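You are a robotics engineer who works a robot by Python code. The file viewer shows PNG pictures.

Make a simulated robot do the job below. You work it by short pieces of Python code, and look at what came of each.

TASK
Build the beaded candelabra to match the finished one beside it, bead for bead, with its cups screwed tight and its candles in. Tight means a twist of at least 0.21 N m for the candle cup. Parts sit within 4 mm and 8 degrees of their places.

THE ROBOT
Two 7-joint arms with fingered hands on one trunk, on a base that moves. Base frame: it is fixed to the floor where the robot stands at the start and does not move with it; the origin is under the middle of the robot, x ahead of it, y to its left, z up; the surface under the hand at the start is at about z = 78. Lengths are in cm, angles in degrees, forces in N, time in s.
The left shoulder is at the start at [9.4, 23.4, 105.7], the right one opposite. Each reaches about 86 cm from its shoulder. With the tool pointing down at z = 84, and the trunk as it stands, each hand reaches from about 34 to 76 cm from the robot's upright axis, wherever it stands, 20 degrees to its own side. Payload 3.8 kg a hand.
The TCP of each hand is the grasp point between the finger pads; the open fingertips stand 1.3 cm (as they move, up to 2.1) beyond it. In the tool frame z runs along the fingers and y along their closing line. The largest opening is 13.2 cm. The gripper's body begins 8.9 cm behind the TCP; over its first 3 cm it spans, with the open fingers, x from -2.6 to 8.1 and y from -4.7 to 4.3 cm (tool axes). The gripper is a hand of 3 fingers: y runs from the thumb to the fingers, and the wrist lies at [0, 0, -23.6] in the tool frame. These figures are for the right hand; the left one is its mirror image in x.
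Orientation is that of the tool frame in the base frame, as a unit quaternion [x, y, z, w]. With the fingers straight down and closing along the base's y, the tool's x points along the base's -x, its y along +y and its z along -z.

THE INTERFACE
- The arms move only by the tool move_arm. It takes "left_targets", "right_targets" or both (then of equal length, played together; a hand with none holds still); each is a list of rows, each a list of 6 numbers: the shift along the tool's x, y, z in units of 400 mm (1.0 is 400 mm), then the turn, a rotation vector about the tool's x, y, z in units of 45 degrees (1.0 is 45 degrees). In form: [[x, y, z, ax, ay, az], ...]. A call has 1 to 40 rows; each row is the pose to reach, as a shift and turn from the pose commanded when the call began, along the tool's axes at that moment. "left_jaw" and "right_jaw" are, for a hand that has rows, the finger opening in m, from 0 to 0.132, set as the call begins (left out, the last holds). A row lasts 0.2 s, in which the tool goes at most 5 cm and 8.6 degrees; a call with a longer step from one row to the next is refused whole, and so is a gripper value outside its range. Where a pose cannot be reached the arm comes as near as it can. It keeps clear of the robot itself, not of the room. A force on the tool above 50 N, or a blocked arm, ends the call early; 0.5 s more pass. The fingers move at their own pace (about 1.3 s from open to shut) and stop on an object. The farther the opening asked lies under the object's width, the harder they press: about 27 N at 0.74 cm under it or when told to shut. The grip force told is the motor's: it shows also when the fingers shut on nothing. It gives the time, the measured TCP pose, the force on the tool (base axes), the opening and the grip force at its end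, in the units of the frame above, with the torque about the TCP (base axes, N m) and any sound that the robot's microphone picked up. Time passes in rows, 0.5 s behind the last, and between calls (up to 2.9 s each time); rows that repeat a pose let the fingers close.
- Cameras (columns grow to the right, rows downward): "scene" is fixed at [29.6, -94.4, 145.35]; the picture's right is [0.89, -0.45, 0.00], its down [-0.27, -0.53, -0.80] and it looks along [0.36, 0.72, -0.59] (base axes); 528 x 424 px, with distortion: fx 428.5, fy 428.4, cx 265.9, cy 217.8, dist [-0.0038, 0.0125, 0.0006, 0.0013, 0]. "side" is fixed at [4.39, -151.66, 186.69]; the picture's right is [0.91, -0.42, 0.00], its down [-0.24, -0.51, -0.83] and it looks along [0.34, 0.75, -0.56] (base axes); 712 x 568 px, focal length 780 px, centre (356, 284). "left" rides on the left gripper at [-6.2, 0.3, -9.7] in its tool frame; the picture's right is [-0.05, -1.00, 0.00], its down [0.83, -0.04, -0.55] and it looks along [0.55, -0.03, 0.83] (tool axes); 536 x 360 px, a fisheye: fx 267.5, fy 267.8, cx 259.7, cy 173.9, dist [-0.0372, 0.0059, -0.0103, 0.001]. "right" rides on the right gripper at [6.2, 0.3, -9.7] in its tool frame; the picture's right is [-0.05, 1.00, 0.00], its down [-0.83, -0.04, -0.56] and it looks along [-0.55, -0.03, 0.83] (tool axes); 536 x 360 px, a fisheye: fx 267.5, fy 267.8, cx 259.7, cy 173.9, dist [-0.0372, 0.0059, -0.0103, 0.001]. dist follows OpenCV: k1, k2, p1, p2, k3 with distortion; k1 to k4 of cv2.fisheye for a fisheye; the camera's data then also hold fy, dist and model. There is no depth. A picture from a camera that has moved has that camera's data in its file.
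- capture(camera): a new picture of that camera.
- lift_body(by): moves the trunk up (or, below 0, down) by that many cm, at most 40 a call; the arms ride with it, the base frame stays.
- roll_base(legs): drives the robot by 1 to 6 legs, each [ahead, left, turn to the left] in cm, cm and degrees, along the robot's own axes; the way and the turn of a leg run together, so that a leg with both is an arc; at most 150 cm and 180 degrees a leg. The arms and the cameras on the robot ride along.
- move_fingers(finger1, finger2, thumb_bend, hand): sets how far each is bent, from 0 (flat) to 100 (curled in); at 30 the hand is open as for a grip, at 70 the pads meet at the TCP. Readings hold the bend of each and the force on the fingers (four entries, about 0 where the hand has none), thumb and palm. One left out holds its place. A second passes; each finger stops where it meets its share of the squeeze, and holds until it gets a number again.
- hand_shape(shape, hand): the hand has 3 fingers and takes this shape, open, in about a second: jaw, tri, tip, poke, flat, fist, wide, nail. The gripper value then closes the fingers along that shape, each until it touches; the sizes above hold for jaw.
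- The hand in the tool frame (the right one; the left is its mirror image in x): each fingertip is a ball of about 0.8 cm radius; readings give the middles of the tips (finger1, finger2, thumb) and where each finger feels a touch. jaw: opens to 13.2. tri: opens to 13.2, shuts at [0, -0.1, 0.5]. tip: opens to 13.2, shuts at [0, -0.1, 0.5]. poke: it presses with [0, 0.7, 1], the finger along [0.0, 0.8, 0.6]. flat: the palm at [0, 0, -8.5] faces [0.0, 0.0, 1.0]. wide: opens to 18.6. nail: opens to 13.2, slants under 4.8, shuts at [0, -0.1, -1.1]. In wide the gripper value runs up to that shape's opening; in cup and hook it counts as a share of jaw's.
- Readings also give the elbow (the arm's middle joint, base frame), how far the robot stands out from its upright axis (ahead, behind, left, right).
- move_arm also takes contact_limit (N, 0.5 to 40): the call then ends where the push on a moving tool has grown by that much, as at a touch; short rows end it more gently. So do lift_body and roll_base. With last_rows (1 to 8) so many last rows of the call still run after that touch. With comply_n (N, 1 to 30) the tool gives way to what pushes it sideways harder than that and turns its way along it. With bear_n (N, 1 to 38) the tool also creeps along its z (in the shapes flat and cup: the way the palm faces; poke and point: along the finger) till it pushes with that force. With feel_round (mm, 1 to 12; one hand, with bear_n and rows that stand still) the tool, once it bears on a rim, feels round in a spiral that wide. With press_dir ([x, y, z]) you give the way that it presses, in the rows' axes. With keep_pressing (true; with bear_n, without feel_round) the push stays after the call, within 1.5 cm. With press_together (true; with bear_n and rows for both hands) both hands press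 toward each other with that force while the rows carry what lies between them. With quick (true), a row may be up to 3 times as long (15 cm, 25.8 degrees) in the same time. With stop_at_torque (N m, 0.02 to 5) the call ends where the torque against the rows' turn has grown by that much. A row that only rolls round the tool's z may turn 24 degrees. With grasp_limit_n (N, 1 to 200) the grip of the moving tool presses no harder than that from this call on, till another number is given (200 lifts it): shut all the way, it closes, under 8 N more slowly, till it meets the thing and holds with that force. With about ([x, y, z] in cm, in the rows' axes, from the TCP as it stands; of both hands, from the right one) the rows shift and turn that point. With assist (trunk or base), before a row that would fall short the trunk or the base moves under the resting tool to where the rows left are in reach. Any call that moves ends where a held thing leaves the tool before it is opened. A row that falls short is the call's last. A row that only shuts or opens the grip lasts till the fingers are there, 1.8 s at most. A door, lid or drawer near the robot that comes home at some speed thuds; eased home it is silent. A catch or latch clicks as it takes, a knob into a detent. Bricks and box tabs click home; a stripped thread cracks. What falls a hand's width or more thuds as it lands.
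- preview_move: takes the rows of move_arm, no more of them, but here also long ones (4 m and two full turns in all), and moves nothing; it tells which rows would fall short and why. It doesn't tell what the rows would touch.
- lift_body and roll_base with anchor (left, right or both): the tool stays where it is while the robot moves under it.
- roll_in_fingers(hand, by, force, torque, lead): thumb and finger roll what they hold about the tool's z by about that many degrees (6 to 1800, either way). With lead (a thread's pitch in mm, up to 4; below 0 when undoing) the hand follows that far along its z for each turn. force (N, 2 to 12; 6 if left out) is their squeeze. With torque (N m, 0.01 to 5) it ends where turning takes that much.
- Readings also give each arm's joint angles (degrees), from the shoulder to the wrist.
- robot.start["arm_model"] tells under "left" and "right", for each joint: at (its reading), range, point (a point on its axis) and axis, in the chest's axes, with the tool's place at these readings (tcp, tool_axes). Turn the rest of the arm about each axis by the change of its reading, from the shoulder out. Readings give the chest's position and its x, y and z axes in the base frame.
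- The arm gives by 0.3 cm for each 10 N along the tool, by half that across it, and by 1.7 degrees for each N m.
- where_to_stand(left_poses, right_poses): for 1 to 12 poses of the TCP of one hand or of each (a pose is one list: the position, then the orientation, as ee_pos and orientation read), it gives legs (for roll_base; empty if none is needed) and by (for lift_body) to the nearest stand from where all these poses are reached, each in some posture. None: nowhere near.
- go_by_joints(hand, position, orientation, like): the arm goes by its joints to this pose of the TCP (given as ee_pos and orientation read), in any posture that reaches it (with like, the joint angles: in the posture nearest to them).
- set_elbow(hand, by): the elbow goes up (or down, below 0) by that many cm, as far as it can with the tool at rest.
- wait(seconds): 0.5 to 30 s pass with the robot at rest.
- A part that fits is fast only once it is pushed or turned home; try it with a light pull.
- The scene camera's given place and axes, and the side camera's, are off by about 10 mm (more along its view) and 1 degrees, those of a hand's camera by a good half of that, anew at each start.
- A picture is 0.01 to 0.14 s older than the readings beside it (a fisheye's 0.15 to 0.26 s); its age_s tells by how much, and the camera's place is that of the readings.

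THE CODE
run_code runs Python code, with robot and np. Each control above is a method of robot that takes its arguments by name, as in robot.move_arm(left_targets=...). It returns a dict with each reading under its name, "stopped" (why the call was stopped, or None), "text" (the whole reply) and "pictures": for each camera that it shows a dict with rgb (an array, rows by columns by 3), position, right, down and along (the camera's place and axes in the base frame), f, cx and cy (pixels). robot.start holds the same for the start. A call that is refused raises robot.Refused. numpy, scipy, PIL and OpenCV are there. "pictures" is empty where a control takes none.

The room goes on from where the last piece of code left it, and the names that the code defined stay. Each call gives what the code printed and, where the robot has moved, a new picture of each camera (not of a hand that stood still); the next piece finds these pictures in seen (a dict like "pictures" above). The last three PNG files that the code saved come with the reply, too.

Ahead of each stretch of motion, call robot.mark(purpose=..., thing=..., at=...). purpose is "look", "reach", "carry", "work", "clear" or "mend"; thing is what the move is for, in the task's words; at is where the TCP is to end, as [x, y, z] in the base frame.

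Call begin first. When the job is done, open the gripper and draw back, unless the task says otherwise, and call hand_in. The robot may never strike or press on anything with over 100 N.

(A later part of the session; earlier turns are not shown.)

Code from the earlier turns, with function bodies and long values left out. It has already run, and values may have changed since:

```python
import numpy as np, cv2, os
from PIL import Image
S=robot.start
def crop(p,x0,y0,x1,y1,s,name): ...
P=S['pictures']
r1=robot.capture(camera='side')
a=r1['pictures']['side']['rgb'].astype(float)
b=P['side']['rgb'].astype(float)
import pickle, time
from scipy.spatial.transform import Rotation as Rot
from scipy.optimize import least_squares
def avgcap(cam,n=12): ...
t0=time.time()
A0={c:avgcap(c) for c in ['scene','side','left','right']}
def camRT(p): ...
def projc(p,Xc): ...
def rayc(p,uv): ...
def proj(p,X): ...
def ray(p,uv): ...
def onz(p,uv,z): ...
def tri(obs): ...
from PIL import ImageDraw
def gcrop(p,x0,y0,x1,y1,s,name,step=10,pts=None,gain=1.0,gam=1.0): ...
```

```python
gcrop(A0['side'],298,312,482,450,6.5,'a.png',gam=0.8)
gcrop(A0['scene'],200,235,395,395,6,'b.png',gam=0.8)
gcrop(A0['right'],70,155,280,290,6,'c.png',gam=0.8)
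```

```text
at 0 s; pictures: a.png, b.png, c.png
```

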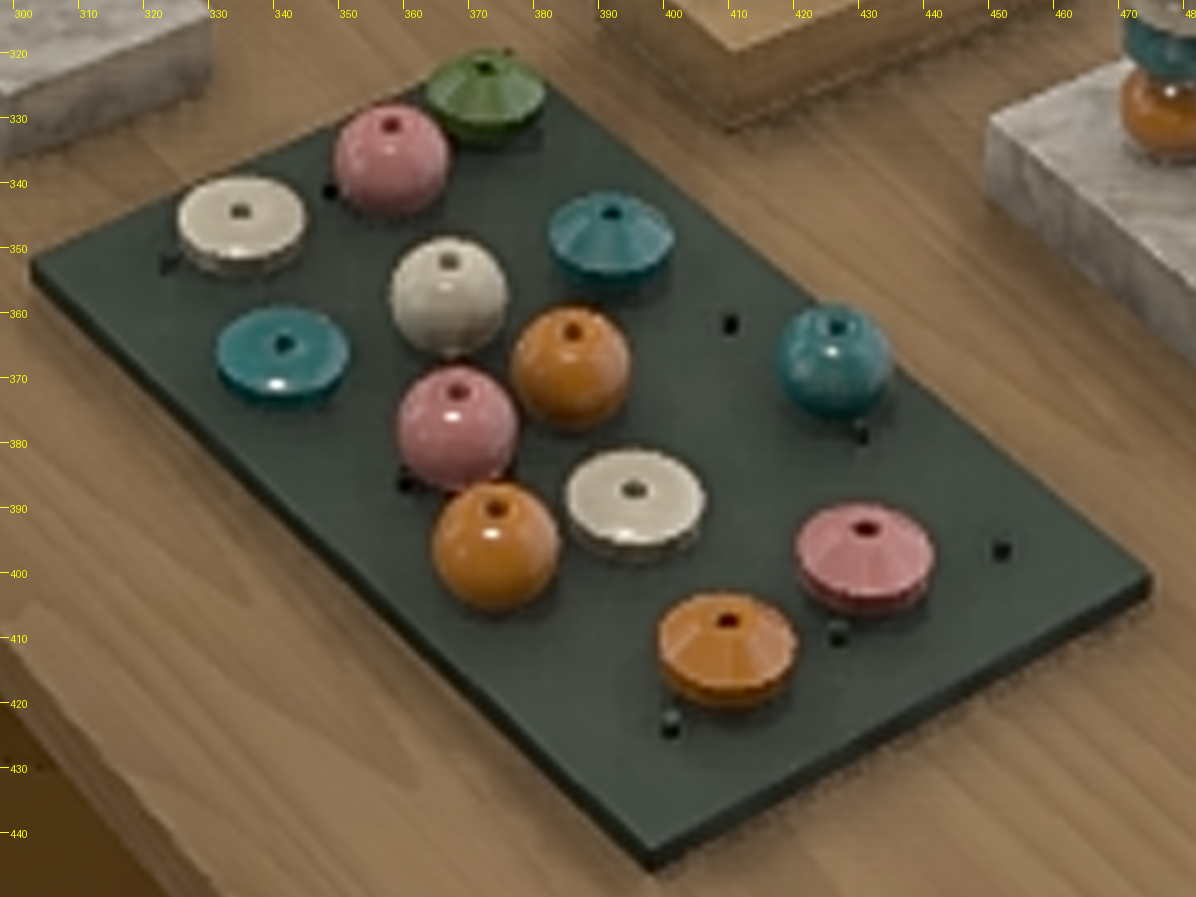

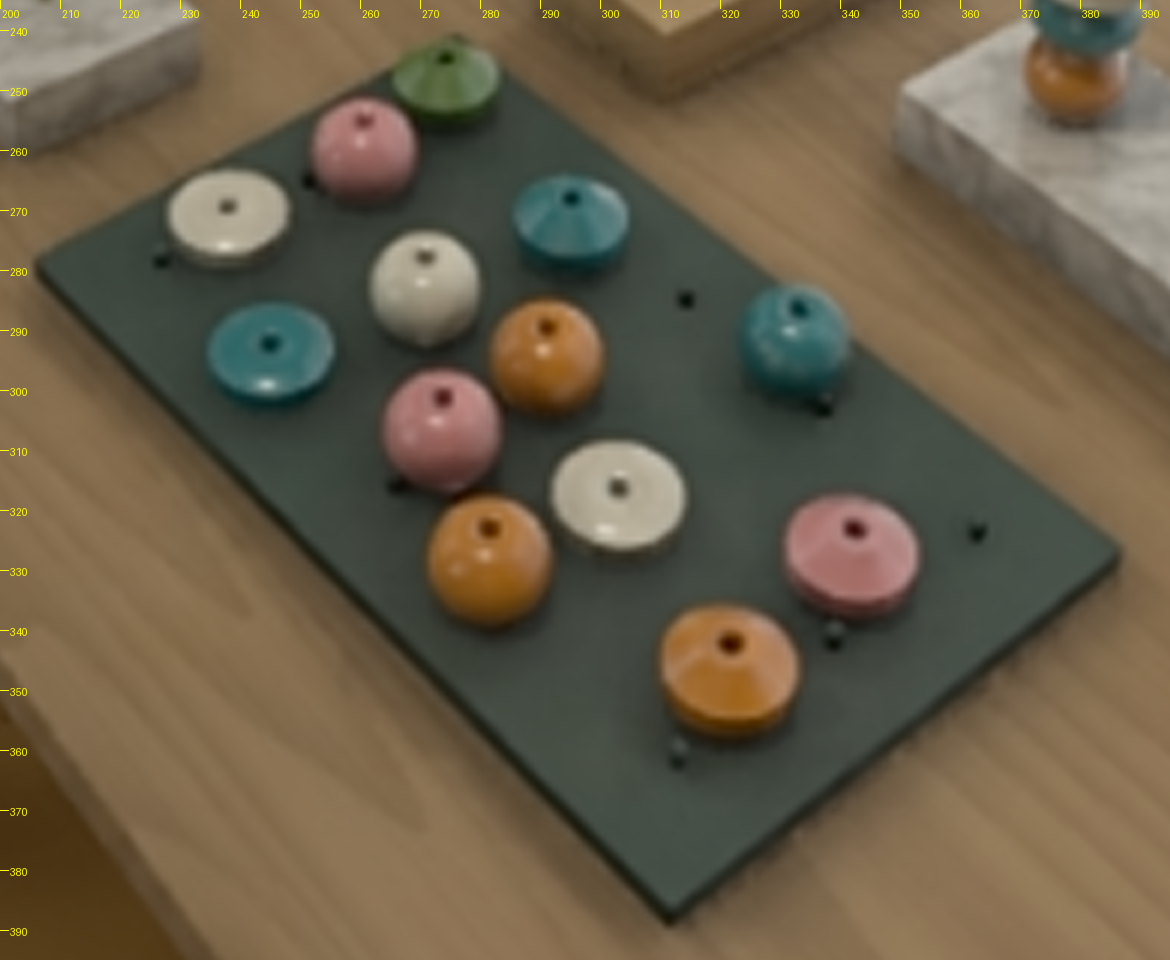

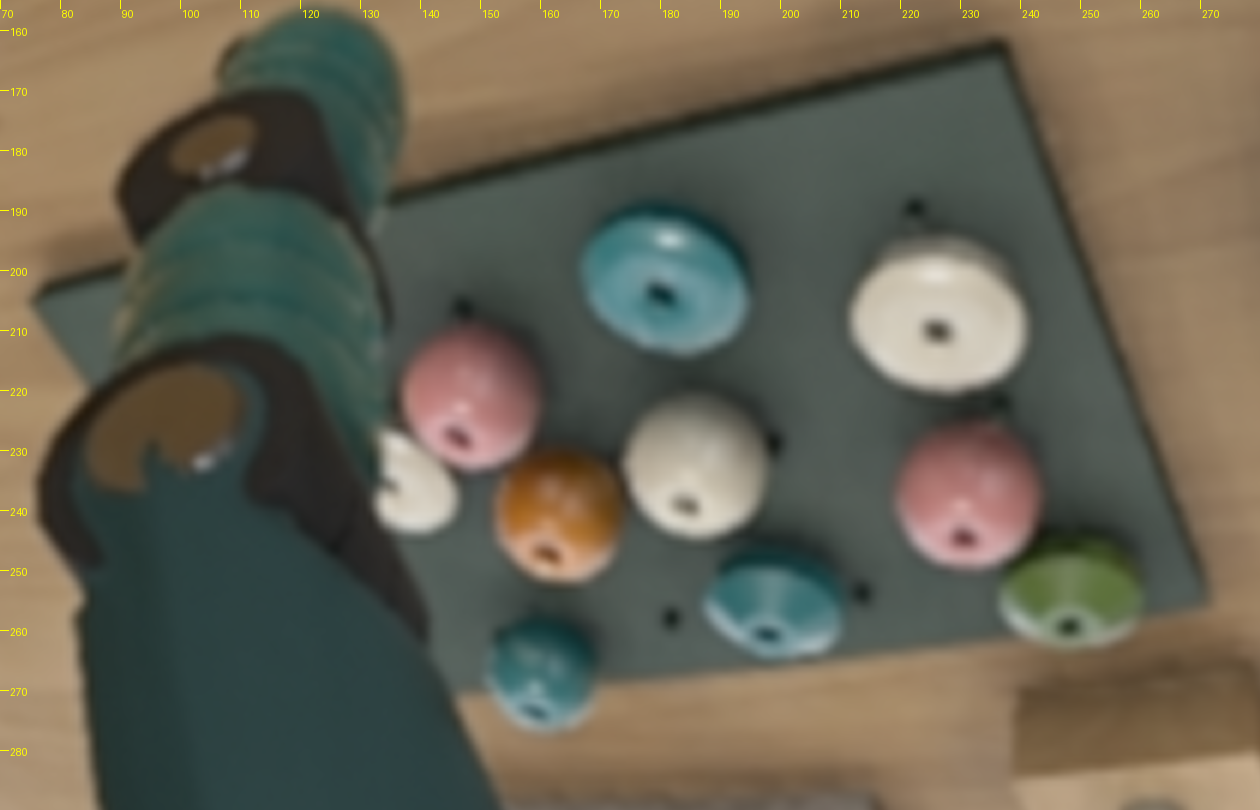

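```python
gcrop(A0['left'],220,0,536,100,4,'a.png',gam=0.8)
gcrop(A0['side'],380,215,590,425,5.5,'b.png',gam=0.8)
gcrop(A0['scene'],280,125,510,345,5,'c.png',gam=0.8)
```

```text
at 0 s; pictures: a.png, b.png, c.png
```

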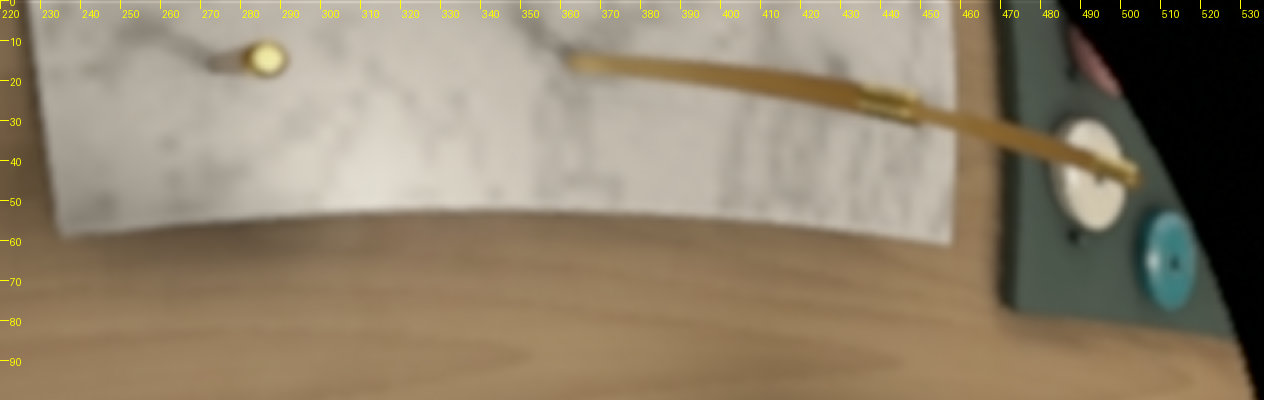

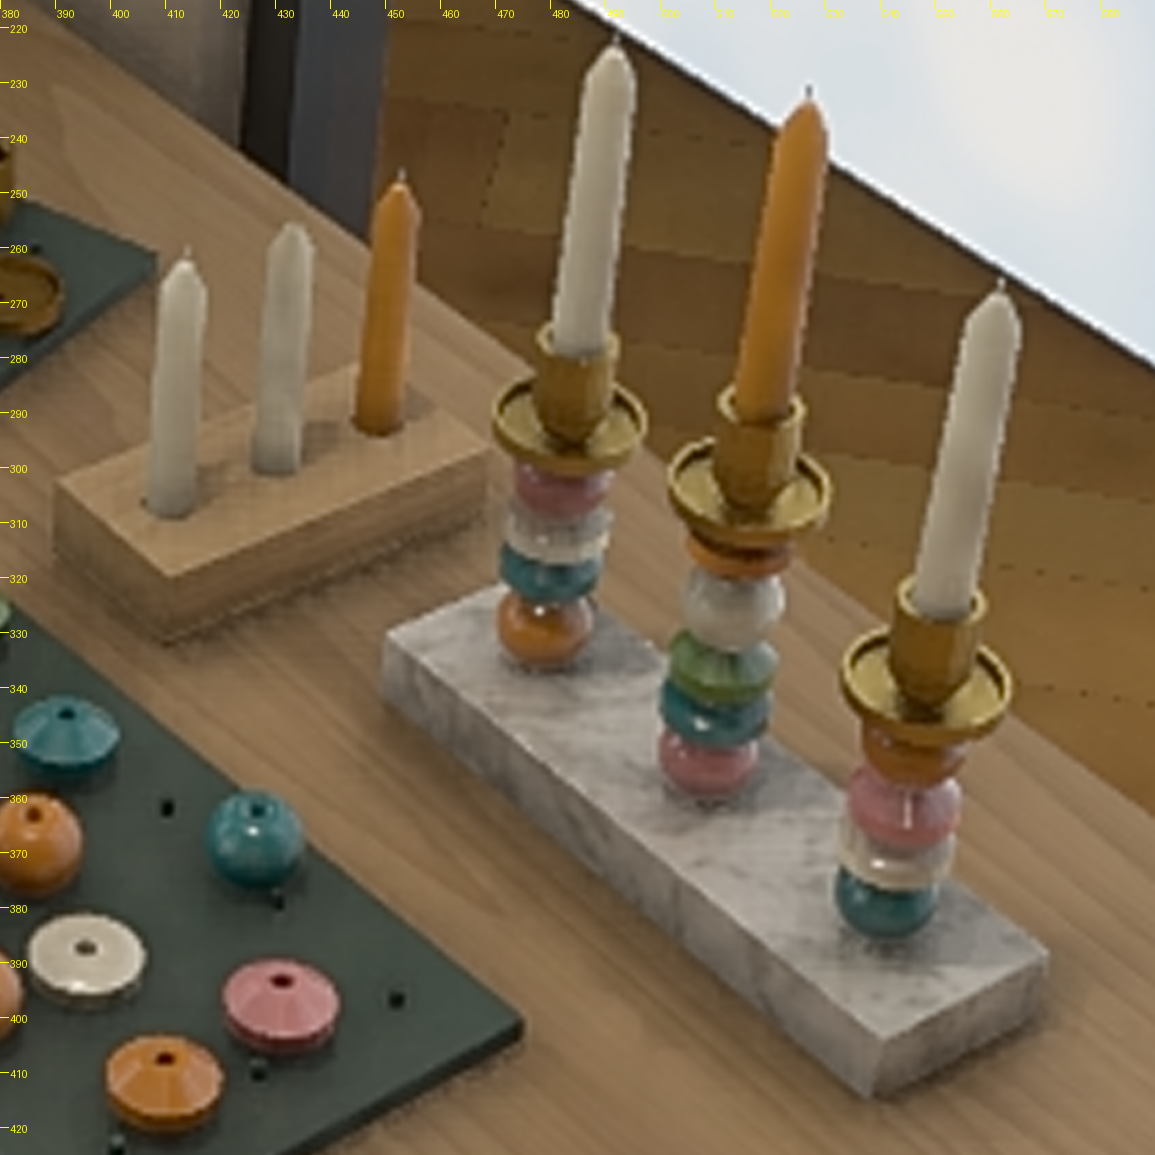

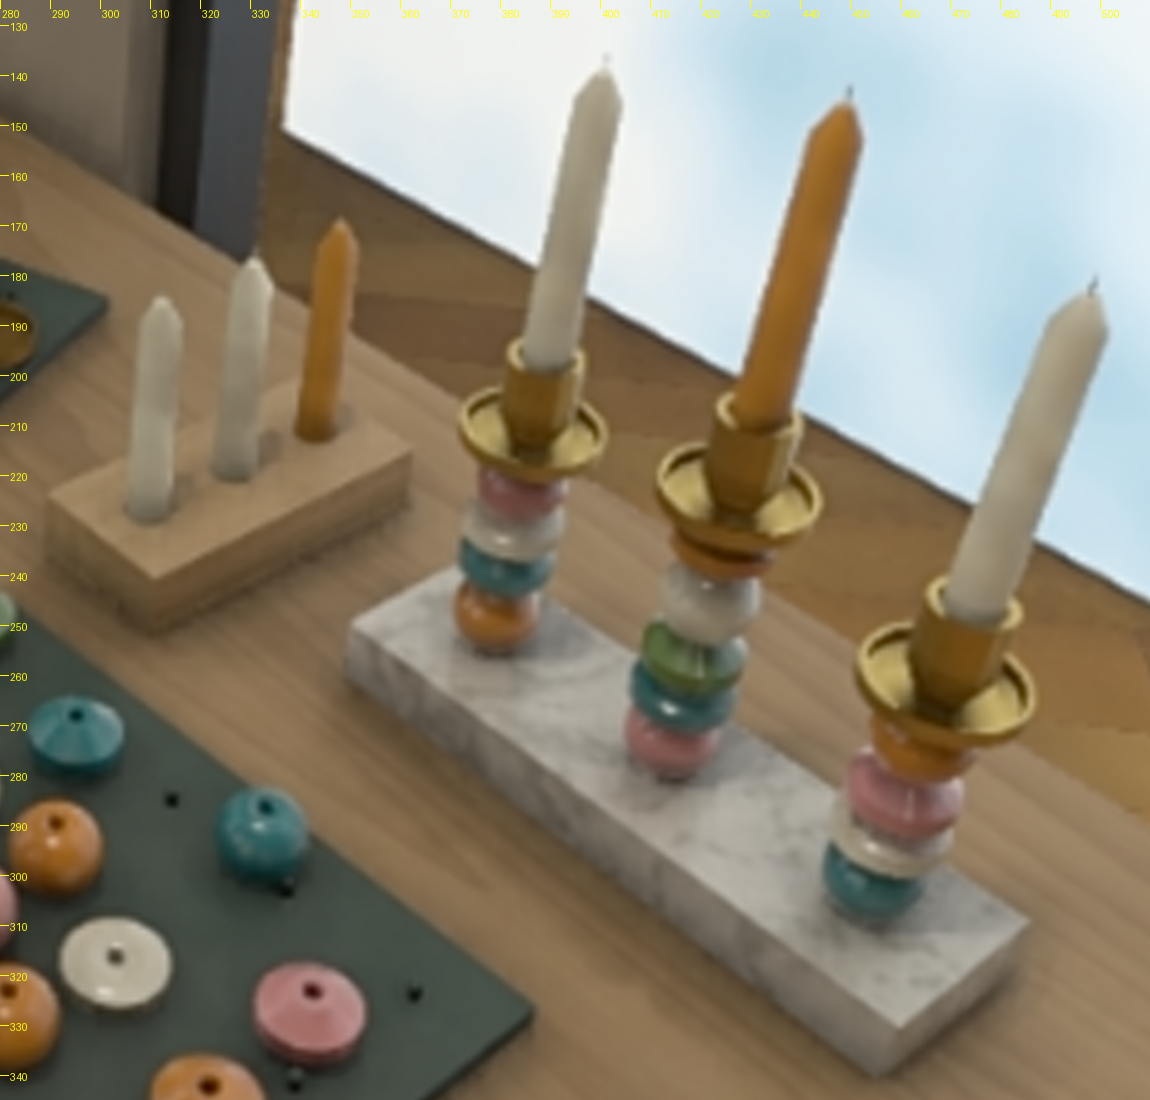

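```python
PICS={'scene0':('scene',A0['scene']),'side0':('side',A0['side']),'left0':('left',A0['left']),'right0':('right',A0['right'])}
OBS=[]  # (pic, point, u, v, sigma)
def addobs(pic,x0,y0,s,d,sig=0.5):
    for k,(X,Y) in d.items():
        OBS[:]=[o for o in OBS if not(o[0]==pic and o[1]==k)]
        OBS.append((pic,k,x0+X/s,y0+Y/s,sig))
addobs('side0',250,220,7,dict(rLt=(87,58),rMt=(223,118),rRt=(375,324),rLb=(106,356),rMb=(240,486),rRb=(382,629),wFR=(343,745),wBR=(566,660),wBL=(152,262),wFRb=(343,815),
   t2a=(288,238),t2b=(562,61),t2c=(1109,290),t2d=(851,488),pan1=(613,170),pan2=(732,259),pan3=(908,343),cup1=(487,181),cup2=(606,231),cup3=(889,154)))
addobs('scene0',145,150,7,dict(rLt=(143,62),rMt=(259,104),rRt=(411,297),rLb=(185,336),rMb=(304,457),rRb=(438,591),wFR=(401,712),wBR=(617,611),wBL=(233,250),wFL=(33,322),wFRb=(405,778),
   t2a=(362,222),t2b=(603,66),t2c=(1097,243),t2d=(877,432),pan1=(650,153),pan2=(760,227),pan3=(922,296),cup1=(538,163),cup2=(646,204),cup3=(897,129)))
addobs('right0',270,130,5.5,dict(rRt=(373,763),rRb=(277,381),rMb=(623,313),rLt=(1125,540),wFR=(77,276),wBR=(125,527),wFL=(1049,95),t2d=(325,741),t2c=(447,912),pan3=(464,820)))
addobs('left0',220,0,4,dict(rLt=(267,59),rMb=(572,62),rMt=(912,107),rRt=(1136,176),wFL=(61,237),wFR=(951,244),tA=(1016,311),Td=(1175,262)))
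addobs('side0',298,312,6.5,dict(Gc=(485,67),Pb1=(391,125),Wd1=(240,211),Tc=(611,213),Wb=(449,261),Td=(284,344),Ob1=(572,331),Tb=(837,327),Pb2=(458,391),Wd2=(634,489),Ob2=(497,508),Pc=(866,528),Oc=(728,620),tA=(30,262),tB=(652,853),tC=(1152,574),pg1=(730,324),pg2=(1001,550)))
addobs('scene0',200,235,6,dict(Gc=(446,58),Pb1=(364,121),Wd1=(227,206),Tc=(571,198),Wb=(425,258),Td=(270,344),Ob1=(548,327),Tb=(799,308),Pb2=(443,398),Wd2=(618,488),Ob2=(490,527),Pc=(854,529),Oc=(731,643),tA=(37,262),tB=(670,908),tC=(1121,549),pg1=(686,299),pg2=(977,532)))
addobs('right0',70,155,6,dict(Gc=(1069,626),Pb1=(963,538),Wd1=(936,331),Tc=(767,634),Wb=(685,505),Td=(661,294),Ob1=(547,553),Tb=(535,711),Pb2=(457,437),tA=(1005,53),tB=(32,301),tD=(1211,604),pg1=(672,618)))
addobs('side0',380,215,5.5,dict(mFL=(385,636),mFR=(880,1040),mBR=(1048,953),mFRb=(872,1099),kA=(56,487),kB=(170,577),kAb=(54,553),c1t=(186,260),c3t=(401,183),c2t=(293,223),mc1=(616,45),mc2=(808,101),mc3=(1000,292)))
addobs('scene0',280,125,5,dict(mFL=(351,623),mFR=(898,1025),mBR=(1029,920),mFRb=(877,1078),kA=(49,497),kB=(156,578),kC=(412,453),c1t=(162,296),c2t=(255,258),c3t=(341,219),mc1=(605,68),mc2=(847,100),mc3=(1091,292)))
addobs('right0',140,270,10,dict(mFL=(745,285),mBL=(866,453)))
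CORR={c:np.zeros(6) for c in ['scene','side','left','right']}
def cp(p,cam,corr=None):
    x=CORR[cam] if corr is None else corr
    R,c=camRT(p); q=dict(p)
    R2=Rot.from_rotvec(x[:3]).as_matrix()@R; q['position']=c+R.T@x[3:]
    q['right'],q['down'],q['along']=R2; return q
PTS={}
VERT=[('rLt','rLb'),('rMt','rMb'),('rRt','rRb'),('wFR','wFRb'),('mFR','mFRb')]
LEVEL=[['rLb','rMb','rRb','wFR','wBR','wBL','wFL','mFL','mFR','mBR','mBL'],['tA','tB','tC','tD'],['t2a','t2b','t2c','t2d'],['rLt','rRt'],['Pb1','Pb2','Ob1','Ob2','Wb','Tb'],['Gc','Tc','Pc','Oc'],['Wd1','Wd2','Td'],['pan1','pan2','pan3'],['cup1','cup2','cup3'],['kA','kB','kC'],['c1t','c2t','c3t']]
KNOWN={}
PSIG=(np.radians(0.05),0.03)
def BA(verbose=True):
    names=sorted({o[1] for o in OBS})
    for n in names:
        if n not in PTS:
            ob=[(cp(PICS[o[0]][1],PICS[o[0]][0]),(o[2],o[3])) for o in OBS if o[1]==n]
            PTS[n]=tri(ob) if len(ob)>1 else onz(ob[0][0],ob[0][1],80)[0]
    cams=list(CORR); idx={n:i for i,n in enumerate(names)}
    pics=sorted({o[0] for o in OBS}); hp=[k for k in pics if PICS[k][0] in('left','right')]
    G={k:(np.array([idx[o[1]] for o in OBS if o[0]==k]),np.array([o[2:4] for o in OBS if o[0]==k]),np.array([o[4] for o in OBS if o[0]==k])) for k in pics}
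    X0=np.array([PTS[n] for n in names])
    nh=len(hp)
    x0=np.r_[np.concatenate([CORR[c] for c in cams]),np.zeros(6*nh),X0.ravel()]
    def res(x,split=False):
        X=x[24+6*nh:].reshape(-1,3); out=[]; per={}
        for k in pics:
            cam,p=PICS[k]; ii,uv,sg=G[k]; cc=x[6*cams.index(cam):6*cams.index(cam)+6].copy()
            if k in hp:
                e=x[24+6*hp.index(k):30+6*hp.index(k)]; cc=cc+e; out+= [e[:3]/PSIG[0],e[3:]/PSIG[1]]
            e=proj(cp(p,cam,cc),X[ii])-uv; per[k]=e; out.append((e/sg[:,None]).ravel())
        for i,c in enumerate(cams):
            f=1 if c in('scene','side') else 0.55
            out+= [x[6*i:6*i+3]/np.radians(0.7*f), x[6*i+3:6*i+6]/(np.array([.7,.7,1.2])*f)]
        for a,b in VERT:
            if a in idx and b in idx: out.append((X[idx[a],:2]-X[idx[b],:2])/0.03)
        for L in LEVEL:
            z=np.array([X[idx[n],2] for n in L if n in idx])
            if len(z)>1: out.append((z-z.mean())/0.04)
        for n,(v,s) in KNOWN.items():
            if n in idx: out.append((X[idx[n]]-v)/s)
        out.append(((X-X0)/30).ravel())
        return per if split else np.concatenate(out)
    r=least_squares(res,x0,loss='soft_l1',f_scale=2.0,x_scale='jac')
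    for i,c in enumerate(cams): CORR[c]=r.x[6*i:6*i+6]
    X=r.x[24+6*nh:].reshape(-1,3)
    for n in names: PTS[n]=X[idx[n]]
    C=np.linalg.pinv(r.jac.T@r.jac); sd=np.sqrt(np.diag(C))
    global PSD; PSD={n:sd[24+6*nh:].reshape(-1,3)[idx[n]] for n in names}
    per=res(r.x,True)
    if verbose:
        for i,c in enumerate(cams): print(c,np.degrees(CORR[c][:3]).round(2),CORR[c][3:].round(2),'sd',np.degrees(sd[6*i:6*i+3]).round(2),sd[6*i+3:6*i+6].round(2))
        for k in pics:
            e=np.linalg.norm(per[k],axis=1); print(k,'rms %.2f'%np.sqrt((e**2).mean()),[(names[G[k][0][j]],per[k][j].round(1).tolist()) for j in np.where(e>1.2)[0]])
BA()
np.set_printoptions(suppress=True,precision=2,linewidth=160)
for n in sorted(PTS): print(n,PTS[n],PSD[n])
```

```text
scene [ 0.41 -0.06 -0.11] [ 0.21 -0.29  1.03] sd [0.18 0.18 0.19] [0.36 0.36 0.57]
side [ 0.28 -0.16  0.9 ] [-0.3  -0.26 -0.2 ] sd [0.17 0.18 0.18] [0.51 0.48 1.02]
left [-0.01 -0.18 -0.01] [-0.19 -0.1   0.33] sd [0.2  0.21 0.23] [0.33 0.32 0.35]
right [-0.04  0.15 -0.1 ] [-0.37 -0.   -0.24] sd [0.19 0.2  0.19] [0.29 0.3  0.34]
left0 rms 0.29 []
right0 rms 0.23 []
scene0 rms 0.23 []
side0 rms 0.20 []
Gc [ 65.35 -28.67  81.97] [0.34 0.32 0.41]
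Ob1 [ 61.66 -42.85  82.56] [0.33 0.33 0.4 ]
Ob2 [ 55.96 -49.31  82.56] [0.32 0.35 0.4 ]
Oc [ 60.46 -55.87  81.97] [0.33 0.37 0.41]
Pb1 [ 60.78 -30.99  82.56] [0.33 0.31 0.4 ]
Pb2 [ 57.14 -44.02  82.56] [0.32 0.33 0.4 ]
Pc [ 66.14 -54.02  81.97] [0.35 0.37 0.41]
Tb [ 69.51 -45.96  82.56] [0.36 0.35 0.4 ]
Tc [ 65.75 -37.41  81.97] [0.34 0.33 0.41]
Td [ 53.89 -37.79  80.7 ] [0.31 0.31 0.4 ]
Wb [ 59.53 -38.17  82.56] [0.32 0.32 0.4 ]
Wd1 [ 55.26 -31.08  80.72] [0.31 0.31 0.4 ]
Wd2 [ 61.12 -48.45  80.71] [0.34 0.35 0.4 ]
c1t [ 75.93 -26.57  93.88] [0.65 0.9  0.74]
c2t [ 81.3  -25.8   93.88] [0.7  0.91 0.74]
c3t [ 86.86 -24.78  93.88] [0.76 0.92 0.74]
cup1 [66.21  4.54 82.69] [1.36 3.43 2.27]
cup2 [68.83 -0.27 82.69] [1.43 3.29 2.27]
cup3 [80.36  0.46 82.69] [1.75 3.31 2.27]
kA [ 72.15 -23.73  81.91] [0.8  1.3  1.16]
kAb [ 71.43 -25.14  79.61] [11.29 21.19 18.  ]
kB [ 73.59 -31.16  81.91] [0.82 1.2  1.16]
kC [ 89.92 -28.72  81.91] [1.14 1.19 1.16]
mBL [ 88.73 -35.89  81.32] [0.58 0.39 0.4 ]
mBR [ 93.02 -63.28  81.33] [0.5  0.45 0.4 ]
mFL [ 80.15 -37.24  81.32] [0.41 0.35 0.41]
mFR [ 84.68 -64.66  81.33] [0.45 0.44 0.4 ]
mFRb [ 84.69 -64.66  78.38] [0.45 0.44 0.44]
mc1 [ 85.12 -40.65 109.18] [0.64 0.67 0.53]
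mc2 [ 86.23 -50.4  112.02] [0.57 0.54 0.45]
mc3 [ 87.96 -59.59 109.27] [0.54 0.49 0.43]
pan1 [72.36  7.43 80.  ] [0.43 0.48 0.47]
pan2 [73.94  0.09 80.  ] [0.42 0.46 0.47]
pan3 [77.4  -7.41 80.  ] [0.43 0.38 0.46]
pg1 [ 68.15 -41.49  79.58] [0.36 0.34 0.42]
pg2 [ 70.78 -54.53  79.8 ] [0.5  0.55 0.67]
rLb [50.44  0.97 81.33] [0.32 0.33 0.4 ]
rLt [50.45  0.96 93.23] [0.32 0.33 0.37]
rMb [51.98 -8.28 81.33] [0.31 0.31 0.4 ]
rMt [51.98 -8.29 95.81] [0.31 0.31 0.36]
rRb [ 53.52 -17.67  81.33] [0.31 0.29 0.4 ]
rRt [ 53.53 -17.68  93.24] [0.31 0.29 0.36]
t2a [60.06  9.01 79.17] [0.38 0.45 0.46]
t2b [74.18 16.71 79.17] [0.44 0.51 0.46]
t2c [86.24 -6.01 79.17] [0.47 0.39 0.46]
t2d [ 72.2  -13.62  79.16] [0.39 0.34 0.45]
tA [ 48.59 -28.91  79.09] [0.3 0.3 0.4]
tB [ 55.49 -60.9   79.09] [0.33 0.38 0.4 ]
tC [ 74.93 -56.71  79.09] [0.4  0.4  0.41]
tD [ 68.13 -24.71  79.09] [0.41 0.32 0.41]
wBL [53.89  6.11 81.32] [0.35 0.41 0.4 ]
wBR [ 58.38 -21.42  81.33] [0.32 0.3  0.4 ]
wFL [45.61  4.72 81.32] [0.32 0.35 0.4 ]
wFR [ 50.1  -22.77  81.31] [0.3  0.29 0.4 ]
wFRb [ 50.1  -22.77  78.49] [0.3  0.3  0.42]
at 0 s; pictures: none, as the robot has not moved
```

```python
def rect(pic,O,U,V,w,h):
    cam,p=PICS[pic]; q=cp(p,cam)
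    a,b=np.meshgrid(np.linspace(0,1,w),np.linspace(0,1,h))
    X=O+a.reshape(-1,1)*U+b.reshape(-1,1)*V
    uv=proj(q,X).astype(np.float32)
    src=(p['f32'] if 'f32' in p else p['rgb']).astype(np.float32)
    return cv2.remap(src,uv[:,0].reshape(h,w),uv[:,1].reshape(h,w),cv2.INTER_CUBIC)
rows=[]
def st(im):
    g=np.percentile(im,75); return np.clip((im/g-0.55)*400,0,255)
for pic in ['side0','scene0','right0']:
    a=rect(pic,PTS['wBL'],PTS['wBR']-PTS['wBL'],PTS['wFL']-PTS['wBL'],560,168)
    b=rect(pic,PTS['mBL'],PTS['mBR']-PTS['mBL'],PTS['mFL']-PTS['mBL'],560,168)
    a2=rect(pic,PTS['wFL'],PTS['wFR']-PTS['wFL'],np.array([0,0,-2.9]),560,58)
    b2=rect(pic,PTS['mFL'],PTS['mFR']-PTS['mFL'],np.array([0,0,-2.9]),560,58)
    rows+= [np.hstack([st(a),st(b)]),np.hstack([a2,b2])*1.5]
Image.fromarray(np.clip(np.vstack(rows),0,255).astype(np.uint8)).save('a.png')
# top view of the table
for nm,pic in [('b.png','side0'),('c.png','scene0')]:
    im=rect(pic,np.array([120,40,78.4]),np.array([0,-130.,0]),np.array([-100.,0,0]),1040,800)
    im=Image.fromarray(np.clip(im*1.3,0,255).astype(np.uint8)); d=ImageDraw.Draw(im)
    for x in range(20,121,10): d.text((2,(120-x)*8),str(x),fill=(255,255,0))
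    for y in range(-90,41,10): d.text(((40-y)*8,2),str(y),fill=(255,255,0))
    im.save(nm)
```

```text
at 0 s; pictures: a.png, b.png, c.png
```

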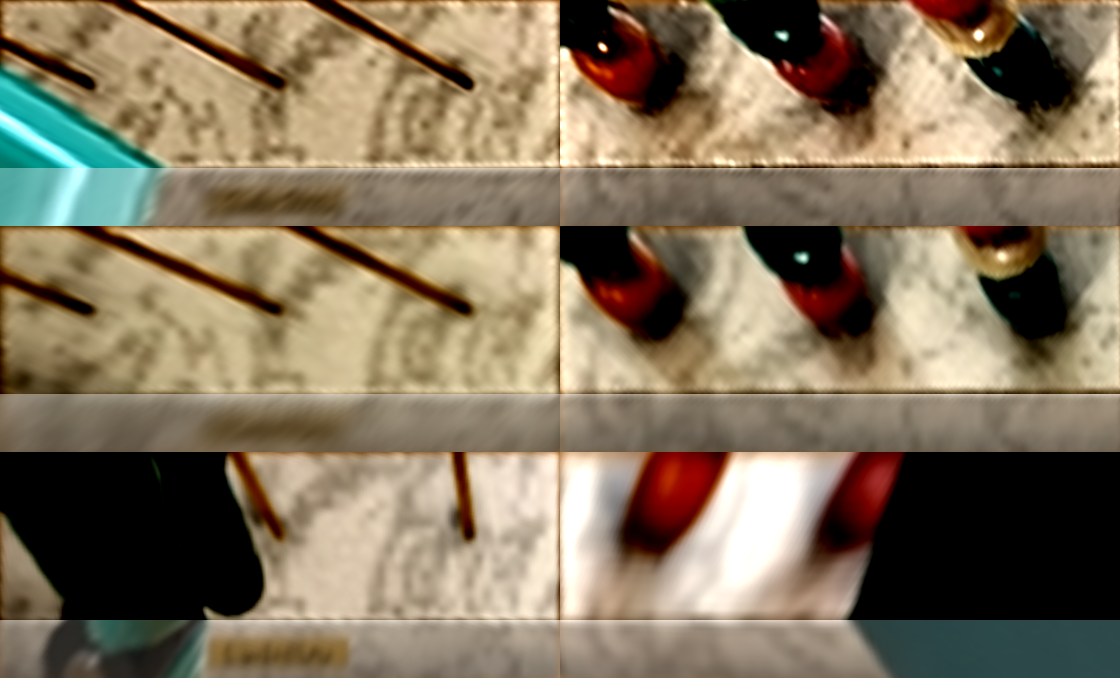

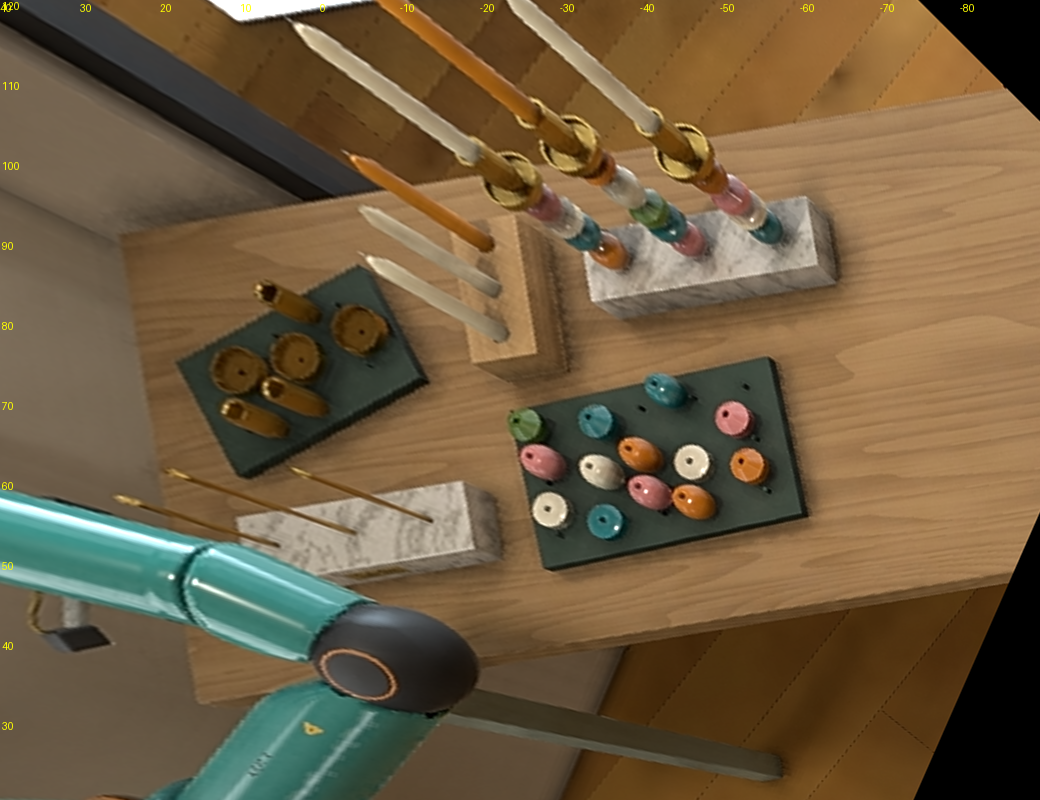

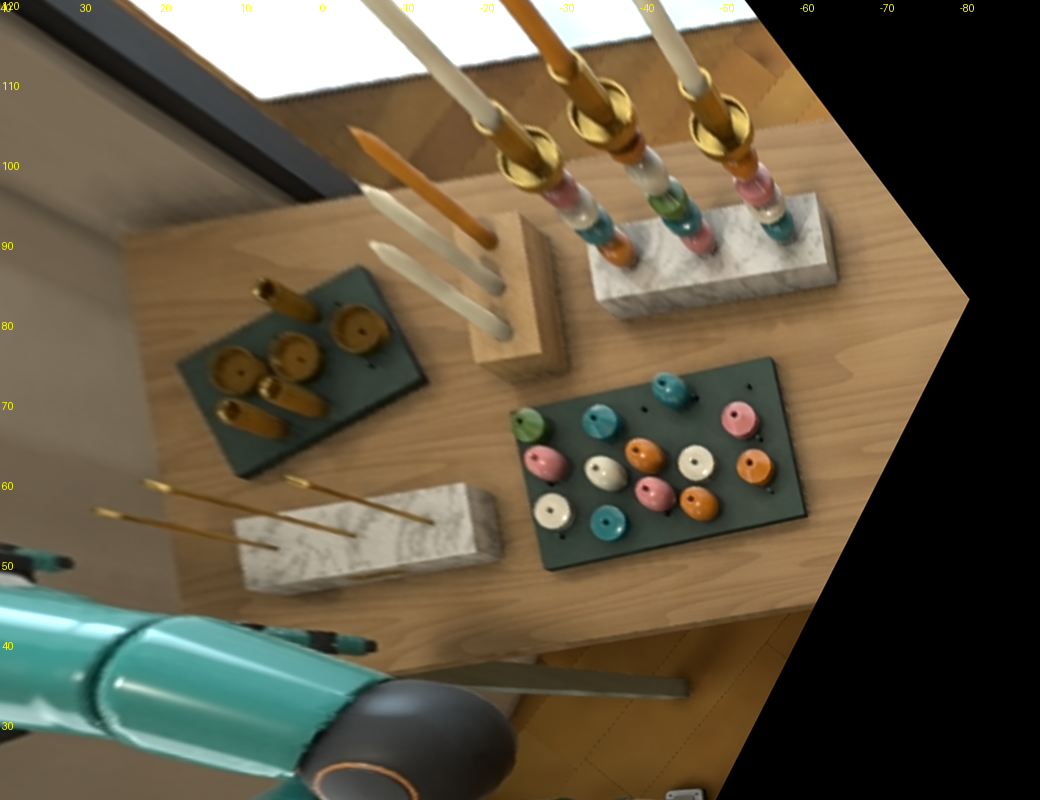

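```python
sd=cp(A0['side'],'side'); sc=cp(A0['scene'],'scene'); lf=cp(A0['left'],'left'); rt=cp(A0['right'],'right')
print('leg foot',onz(sd,(228,487),0),onz(sc,(160,372),0))
print('toes',onz(lf,[(228,146),(297,147)],5), onz(lf,[(228,146),(297,147)],45))
print('wall base',onz(sd,[(150,395),(280,393)],0))
print('table edge',onz(lf,[(155,152),(350,132),(500,130)],78.4))
def quat(R): return Rot.from_matrix(R).as_quat()
def Rdown(yaw=0,tilt=0):
    # tool z down; yaw about world z; tilt about tool y
    return Rot.from_euler('z',yaw,degrees=True).as_matrix()@np.diag([-1.,1,-1])@Rot.from_euler('y',tilt,degrees=True).as_matrix()
def pose(p,R): return list(map(float,p))+list(map(float,quat(R)))
for nm,L in dict(beads=[[66.1,-54,81],[69.5,-46,81],[50.4,1,85],[52,-8.3,101],[53.5,-17.7,98]],).items():
    for yaw in [0,45,90,-45]:
        print(nm,yaw,robot.where_to_stand(right_poses=[pose(p,Rdown(yaw)) for p in L])['text'])
gcrop(A0['side'],0,80,330,568,2.4,'a.png',step=20,gam=0.7)
gcrop(A0['left'],0,0,536,360,2.2,'b.png',step=20,gam=0.7)
```

```text
leg foot [[37.17  9.97  0.  ]] [[37.35  9.71  0.  ]]
toes [[ -5.12  13.15   5.  ]
 [ -3.98 -17.35   5.  ]] [[16.09  9.07 45.  ]
 [16.79 -9.71 45.  ]]
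wall base [[24.17 60.25  0.  ]
 [65.92 43.28  0.  ]]
table edge [[ 32.53  16.01  78.4 ]
 [ 36.87 -10.18  78.4 ]
 [ 41.45 -41.6   78.4 ]]
beads 0 legs: [[15.0, -15.0, 0.0]]
by: -10.0
beads 45 legs: [[15.0, -15.0, 0.0]]
by: -10.0
beads 90 legs: [[7.5, -7.5, 0.0], [0.0, 0.0, 30.0]]
by: 0.0
beads -45 legs: [[7.5, -7.5, 0.0], [0.0, 0.0, 30.0]]
by: 0.0
at 0 s; pictures: scene, side, a.png, b.png
```

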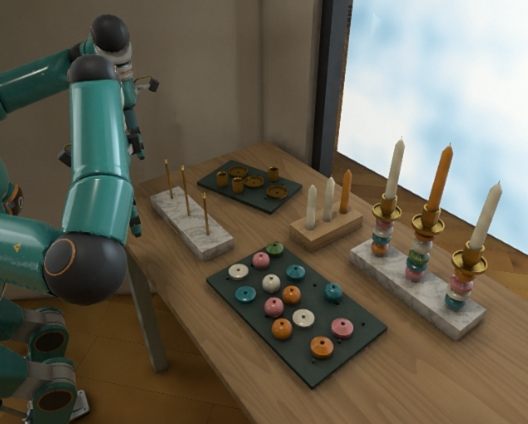

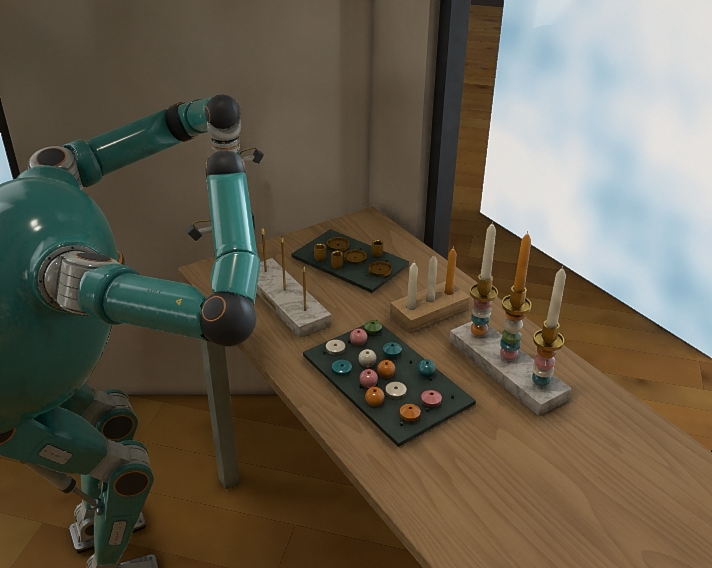

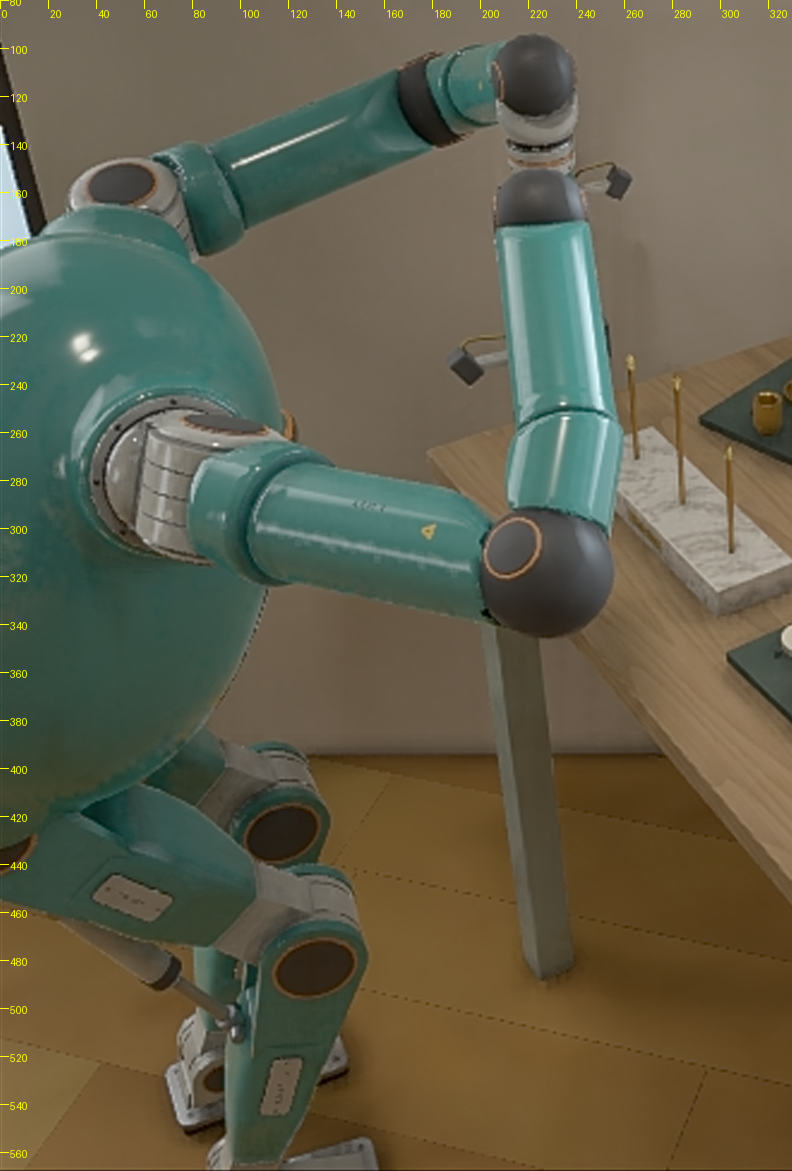

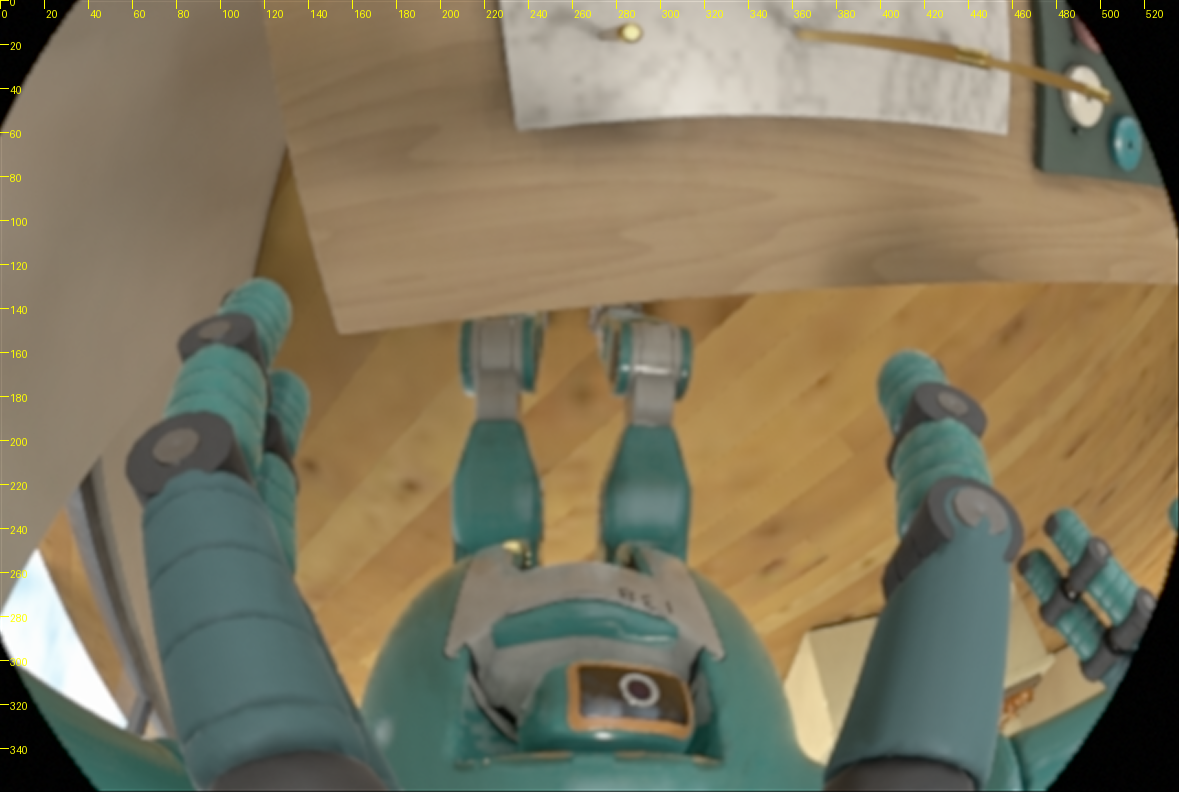

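```python
AM=S['arm_model']
def fk(hand,q,chest=None):
    m=AM[hand]; R=np.eye(3); t=np.zeros(3); pts=[]; axs=[]
    for i in range(7):
        a=np.array(m['axis'][i]); a=a/np.linalg.norm(a); p=np.array(m['point'][i])
        pts.append(R@p+t); axs.append(R@a)
        Ri=Rot.from_rotvec(a*np.radians(q[i]-m['at'][i])).as_matrix()
        t=R@(p-Ri@p)+t; R=R@Ri
    tcp=R@np.array(m['tcp'])+t; Rt=R@np.array(m['tool_axes']).T
    pts=np.array(pts); axs=np.array(axs)
    if chest is not None:
        c,C=chest; return C@tcp+c,C@Rt,pts@C.T+c,axs@C.T
    return tcp,Rt,pts,axs
def chest_of(r): return np.array(r['chest position']),np.array(r['chest axes']).T
print(fk('right',S['right_joint angles'],chest_of(S))[:3])
def ik(hand,p,R,q0,chest,it=60,pull=0.15):
    q=np.array(q0,float); rg=np.array(AM[hand]['range']); mid=rg.mean(1); hw=(rg[:,1]-rg[:,0])/2
    for k in range(it):
        t,Rt,pts,axs=fk(hand,q,chest)
        e=np.r_[(p-t)/20,Rot.from_matrix(R@Rt.T).as_rotvec()]
        J=np.vstack([np.cross(axs,t-pts).T/20,axs.T])
        Jp=J.T@np.linalg.inv(J@J.T+1e-3*np.eye(6))
        u=(q-mid)/hw; g=-u**7*pull*(k<it-10)
        dq=Jp@e+(np.eye(7)-Jp@J)@g
        dq*=min(1,0.3/max(1e-9,np.abs(dq).max()))
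        q=np.clip(q+np.degrees(dq),rg[:,0],rg[:,1])
    t,Rt,pts,axs=fk(hand,q,chest)
    return q,np.linalg.norm(p-t),np.degrees(Rot.from_matrix(R@Rt.T).magnitude()),pts[3]
allR=[[66.1,-54,81],[69.5,-46,81],[50.4,1,85],[52,-8.3,101],[53.5,-17.7,85],[80.4,0.5,82],[72.4,7.4,80],[86.9,-24.8,94],[52,-8.3,112]]
print(robot.where_to_stand(right_poses=[pose(p,Rdown(9)) for p in allR])['text'])
print(robot.where_to_stand(right_poses=[pose(p,Rdown(9)) for p in allR[:5]],left_poses=[pose(p,Rdown(9)) for p in [[80.4,0.5,82],[77.4,-7.4,80],[52,-8.3,101],[53.5,-17.7,98]]])['text'])
print(robot.where_to_stand(right_poses=[pose(p,Rdown(9)) for p in allR[:8]])['text'])
r=robot.preview_move(right_targets=[[-0.4,0.4,0,0,0,0],[-0.7,-0.7,0.45,0,0,0]]); print(r)
```

```text
(array([ 36.48, -24.62,  99.6 ]), array([[-1.,  0., -0.],
       [ 0.,  1., -0.],
       [ 0., -0., -1.]]), array([[  6.49, -17.38, 103.94],
       [  9.33, -23.59, 104.9 ],
       [ 14.36, -31.83, 105.69],
       [ 28.  , -49.67, 109.32],
       [ 32.36, -42.44, 114.64],
       [ 36.51, -24.6 , 123.24],
       [ 36.5 , -24.61, 117.75]]))
legs: [[15.0, -15.0, 0.0], [0.0, 0.0, 30.0]]
by: 0.0
legs: [[30.0, -22.5, 0.0], [0.0, 0.0, 15.0]]
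by: 10.0
legs: [[15.0, -15.0, 0.0], [0.0, 0.0, 30.0]]
by: 0.0
{'stopped': None, 'text': 'every row is in reach\nright fingertips at the last pose, as now bent (base frame): [[63.2, -45.2, 81.1], [65.6, -45.2, 81.1], [64.4, -60.1, 81.2]]', 'every row is in reach': '', 'right fingertips at the last pose, as now bent (base frame)': [[63.2, -45.2, 81.1], [65.6, -45.2, 81.1], [64.4, -60.1, 81.2]], 'pictures': {}}
at 0 s; pictures: scene, side
```

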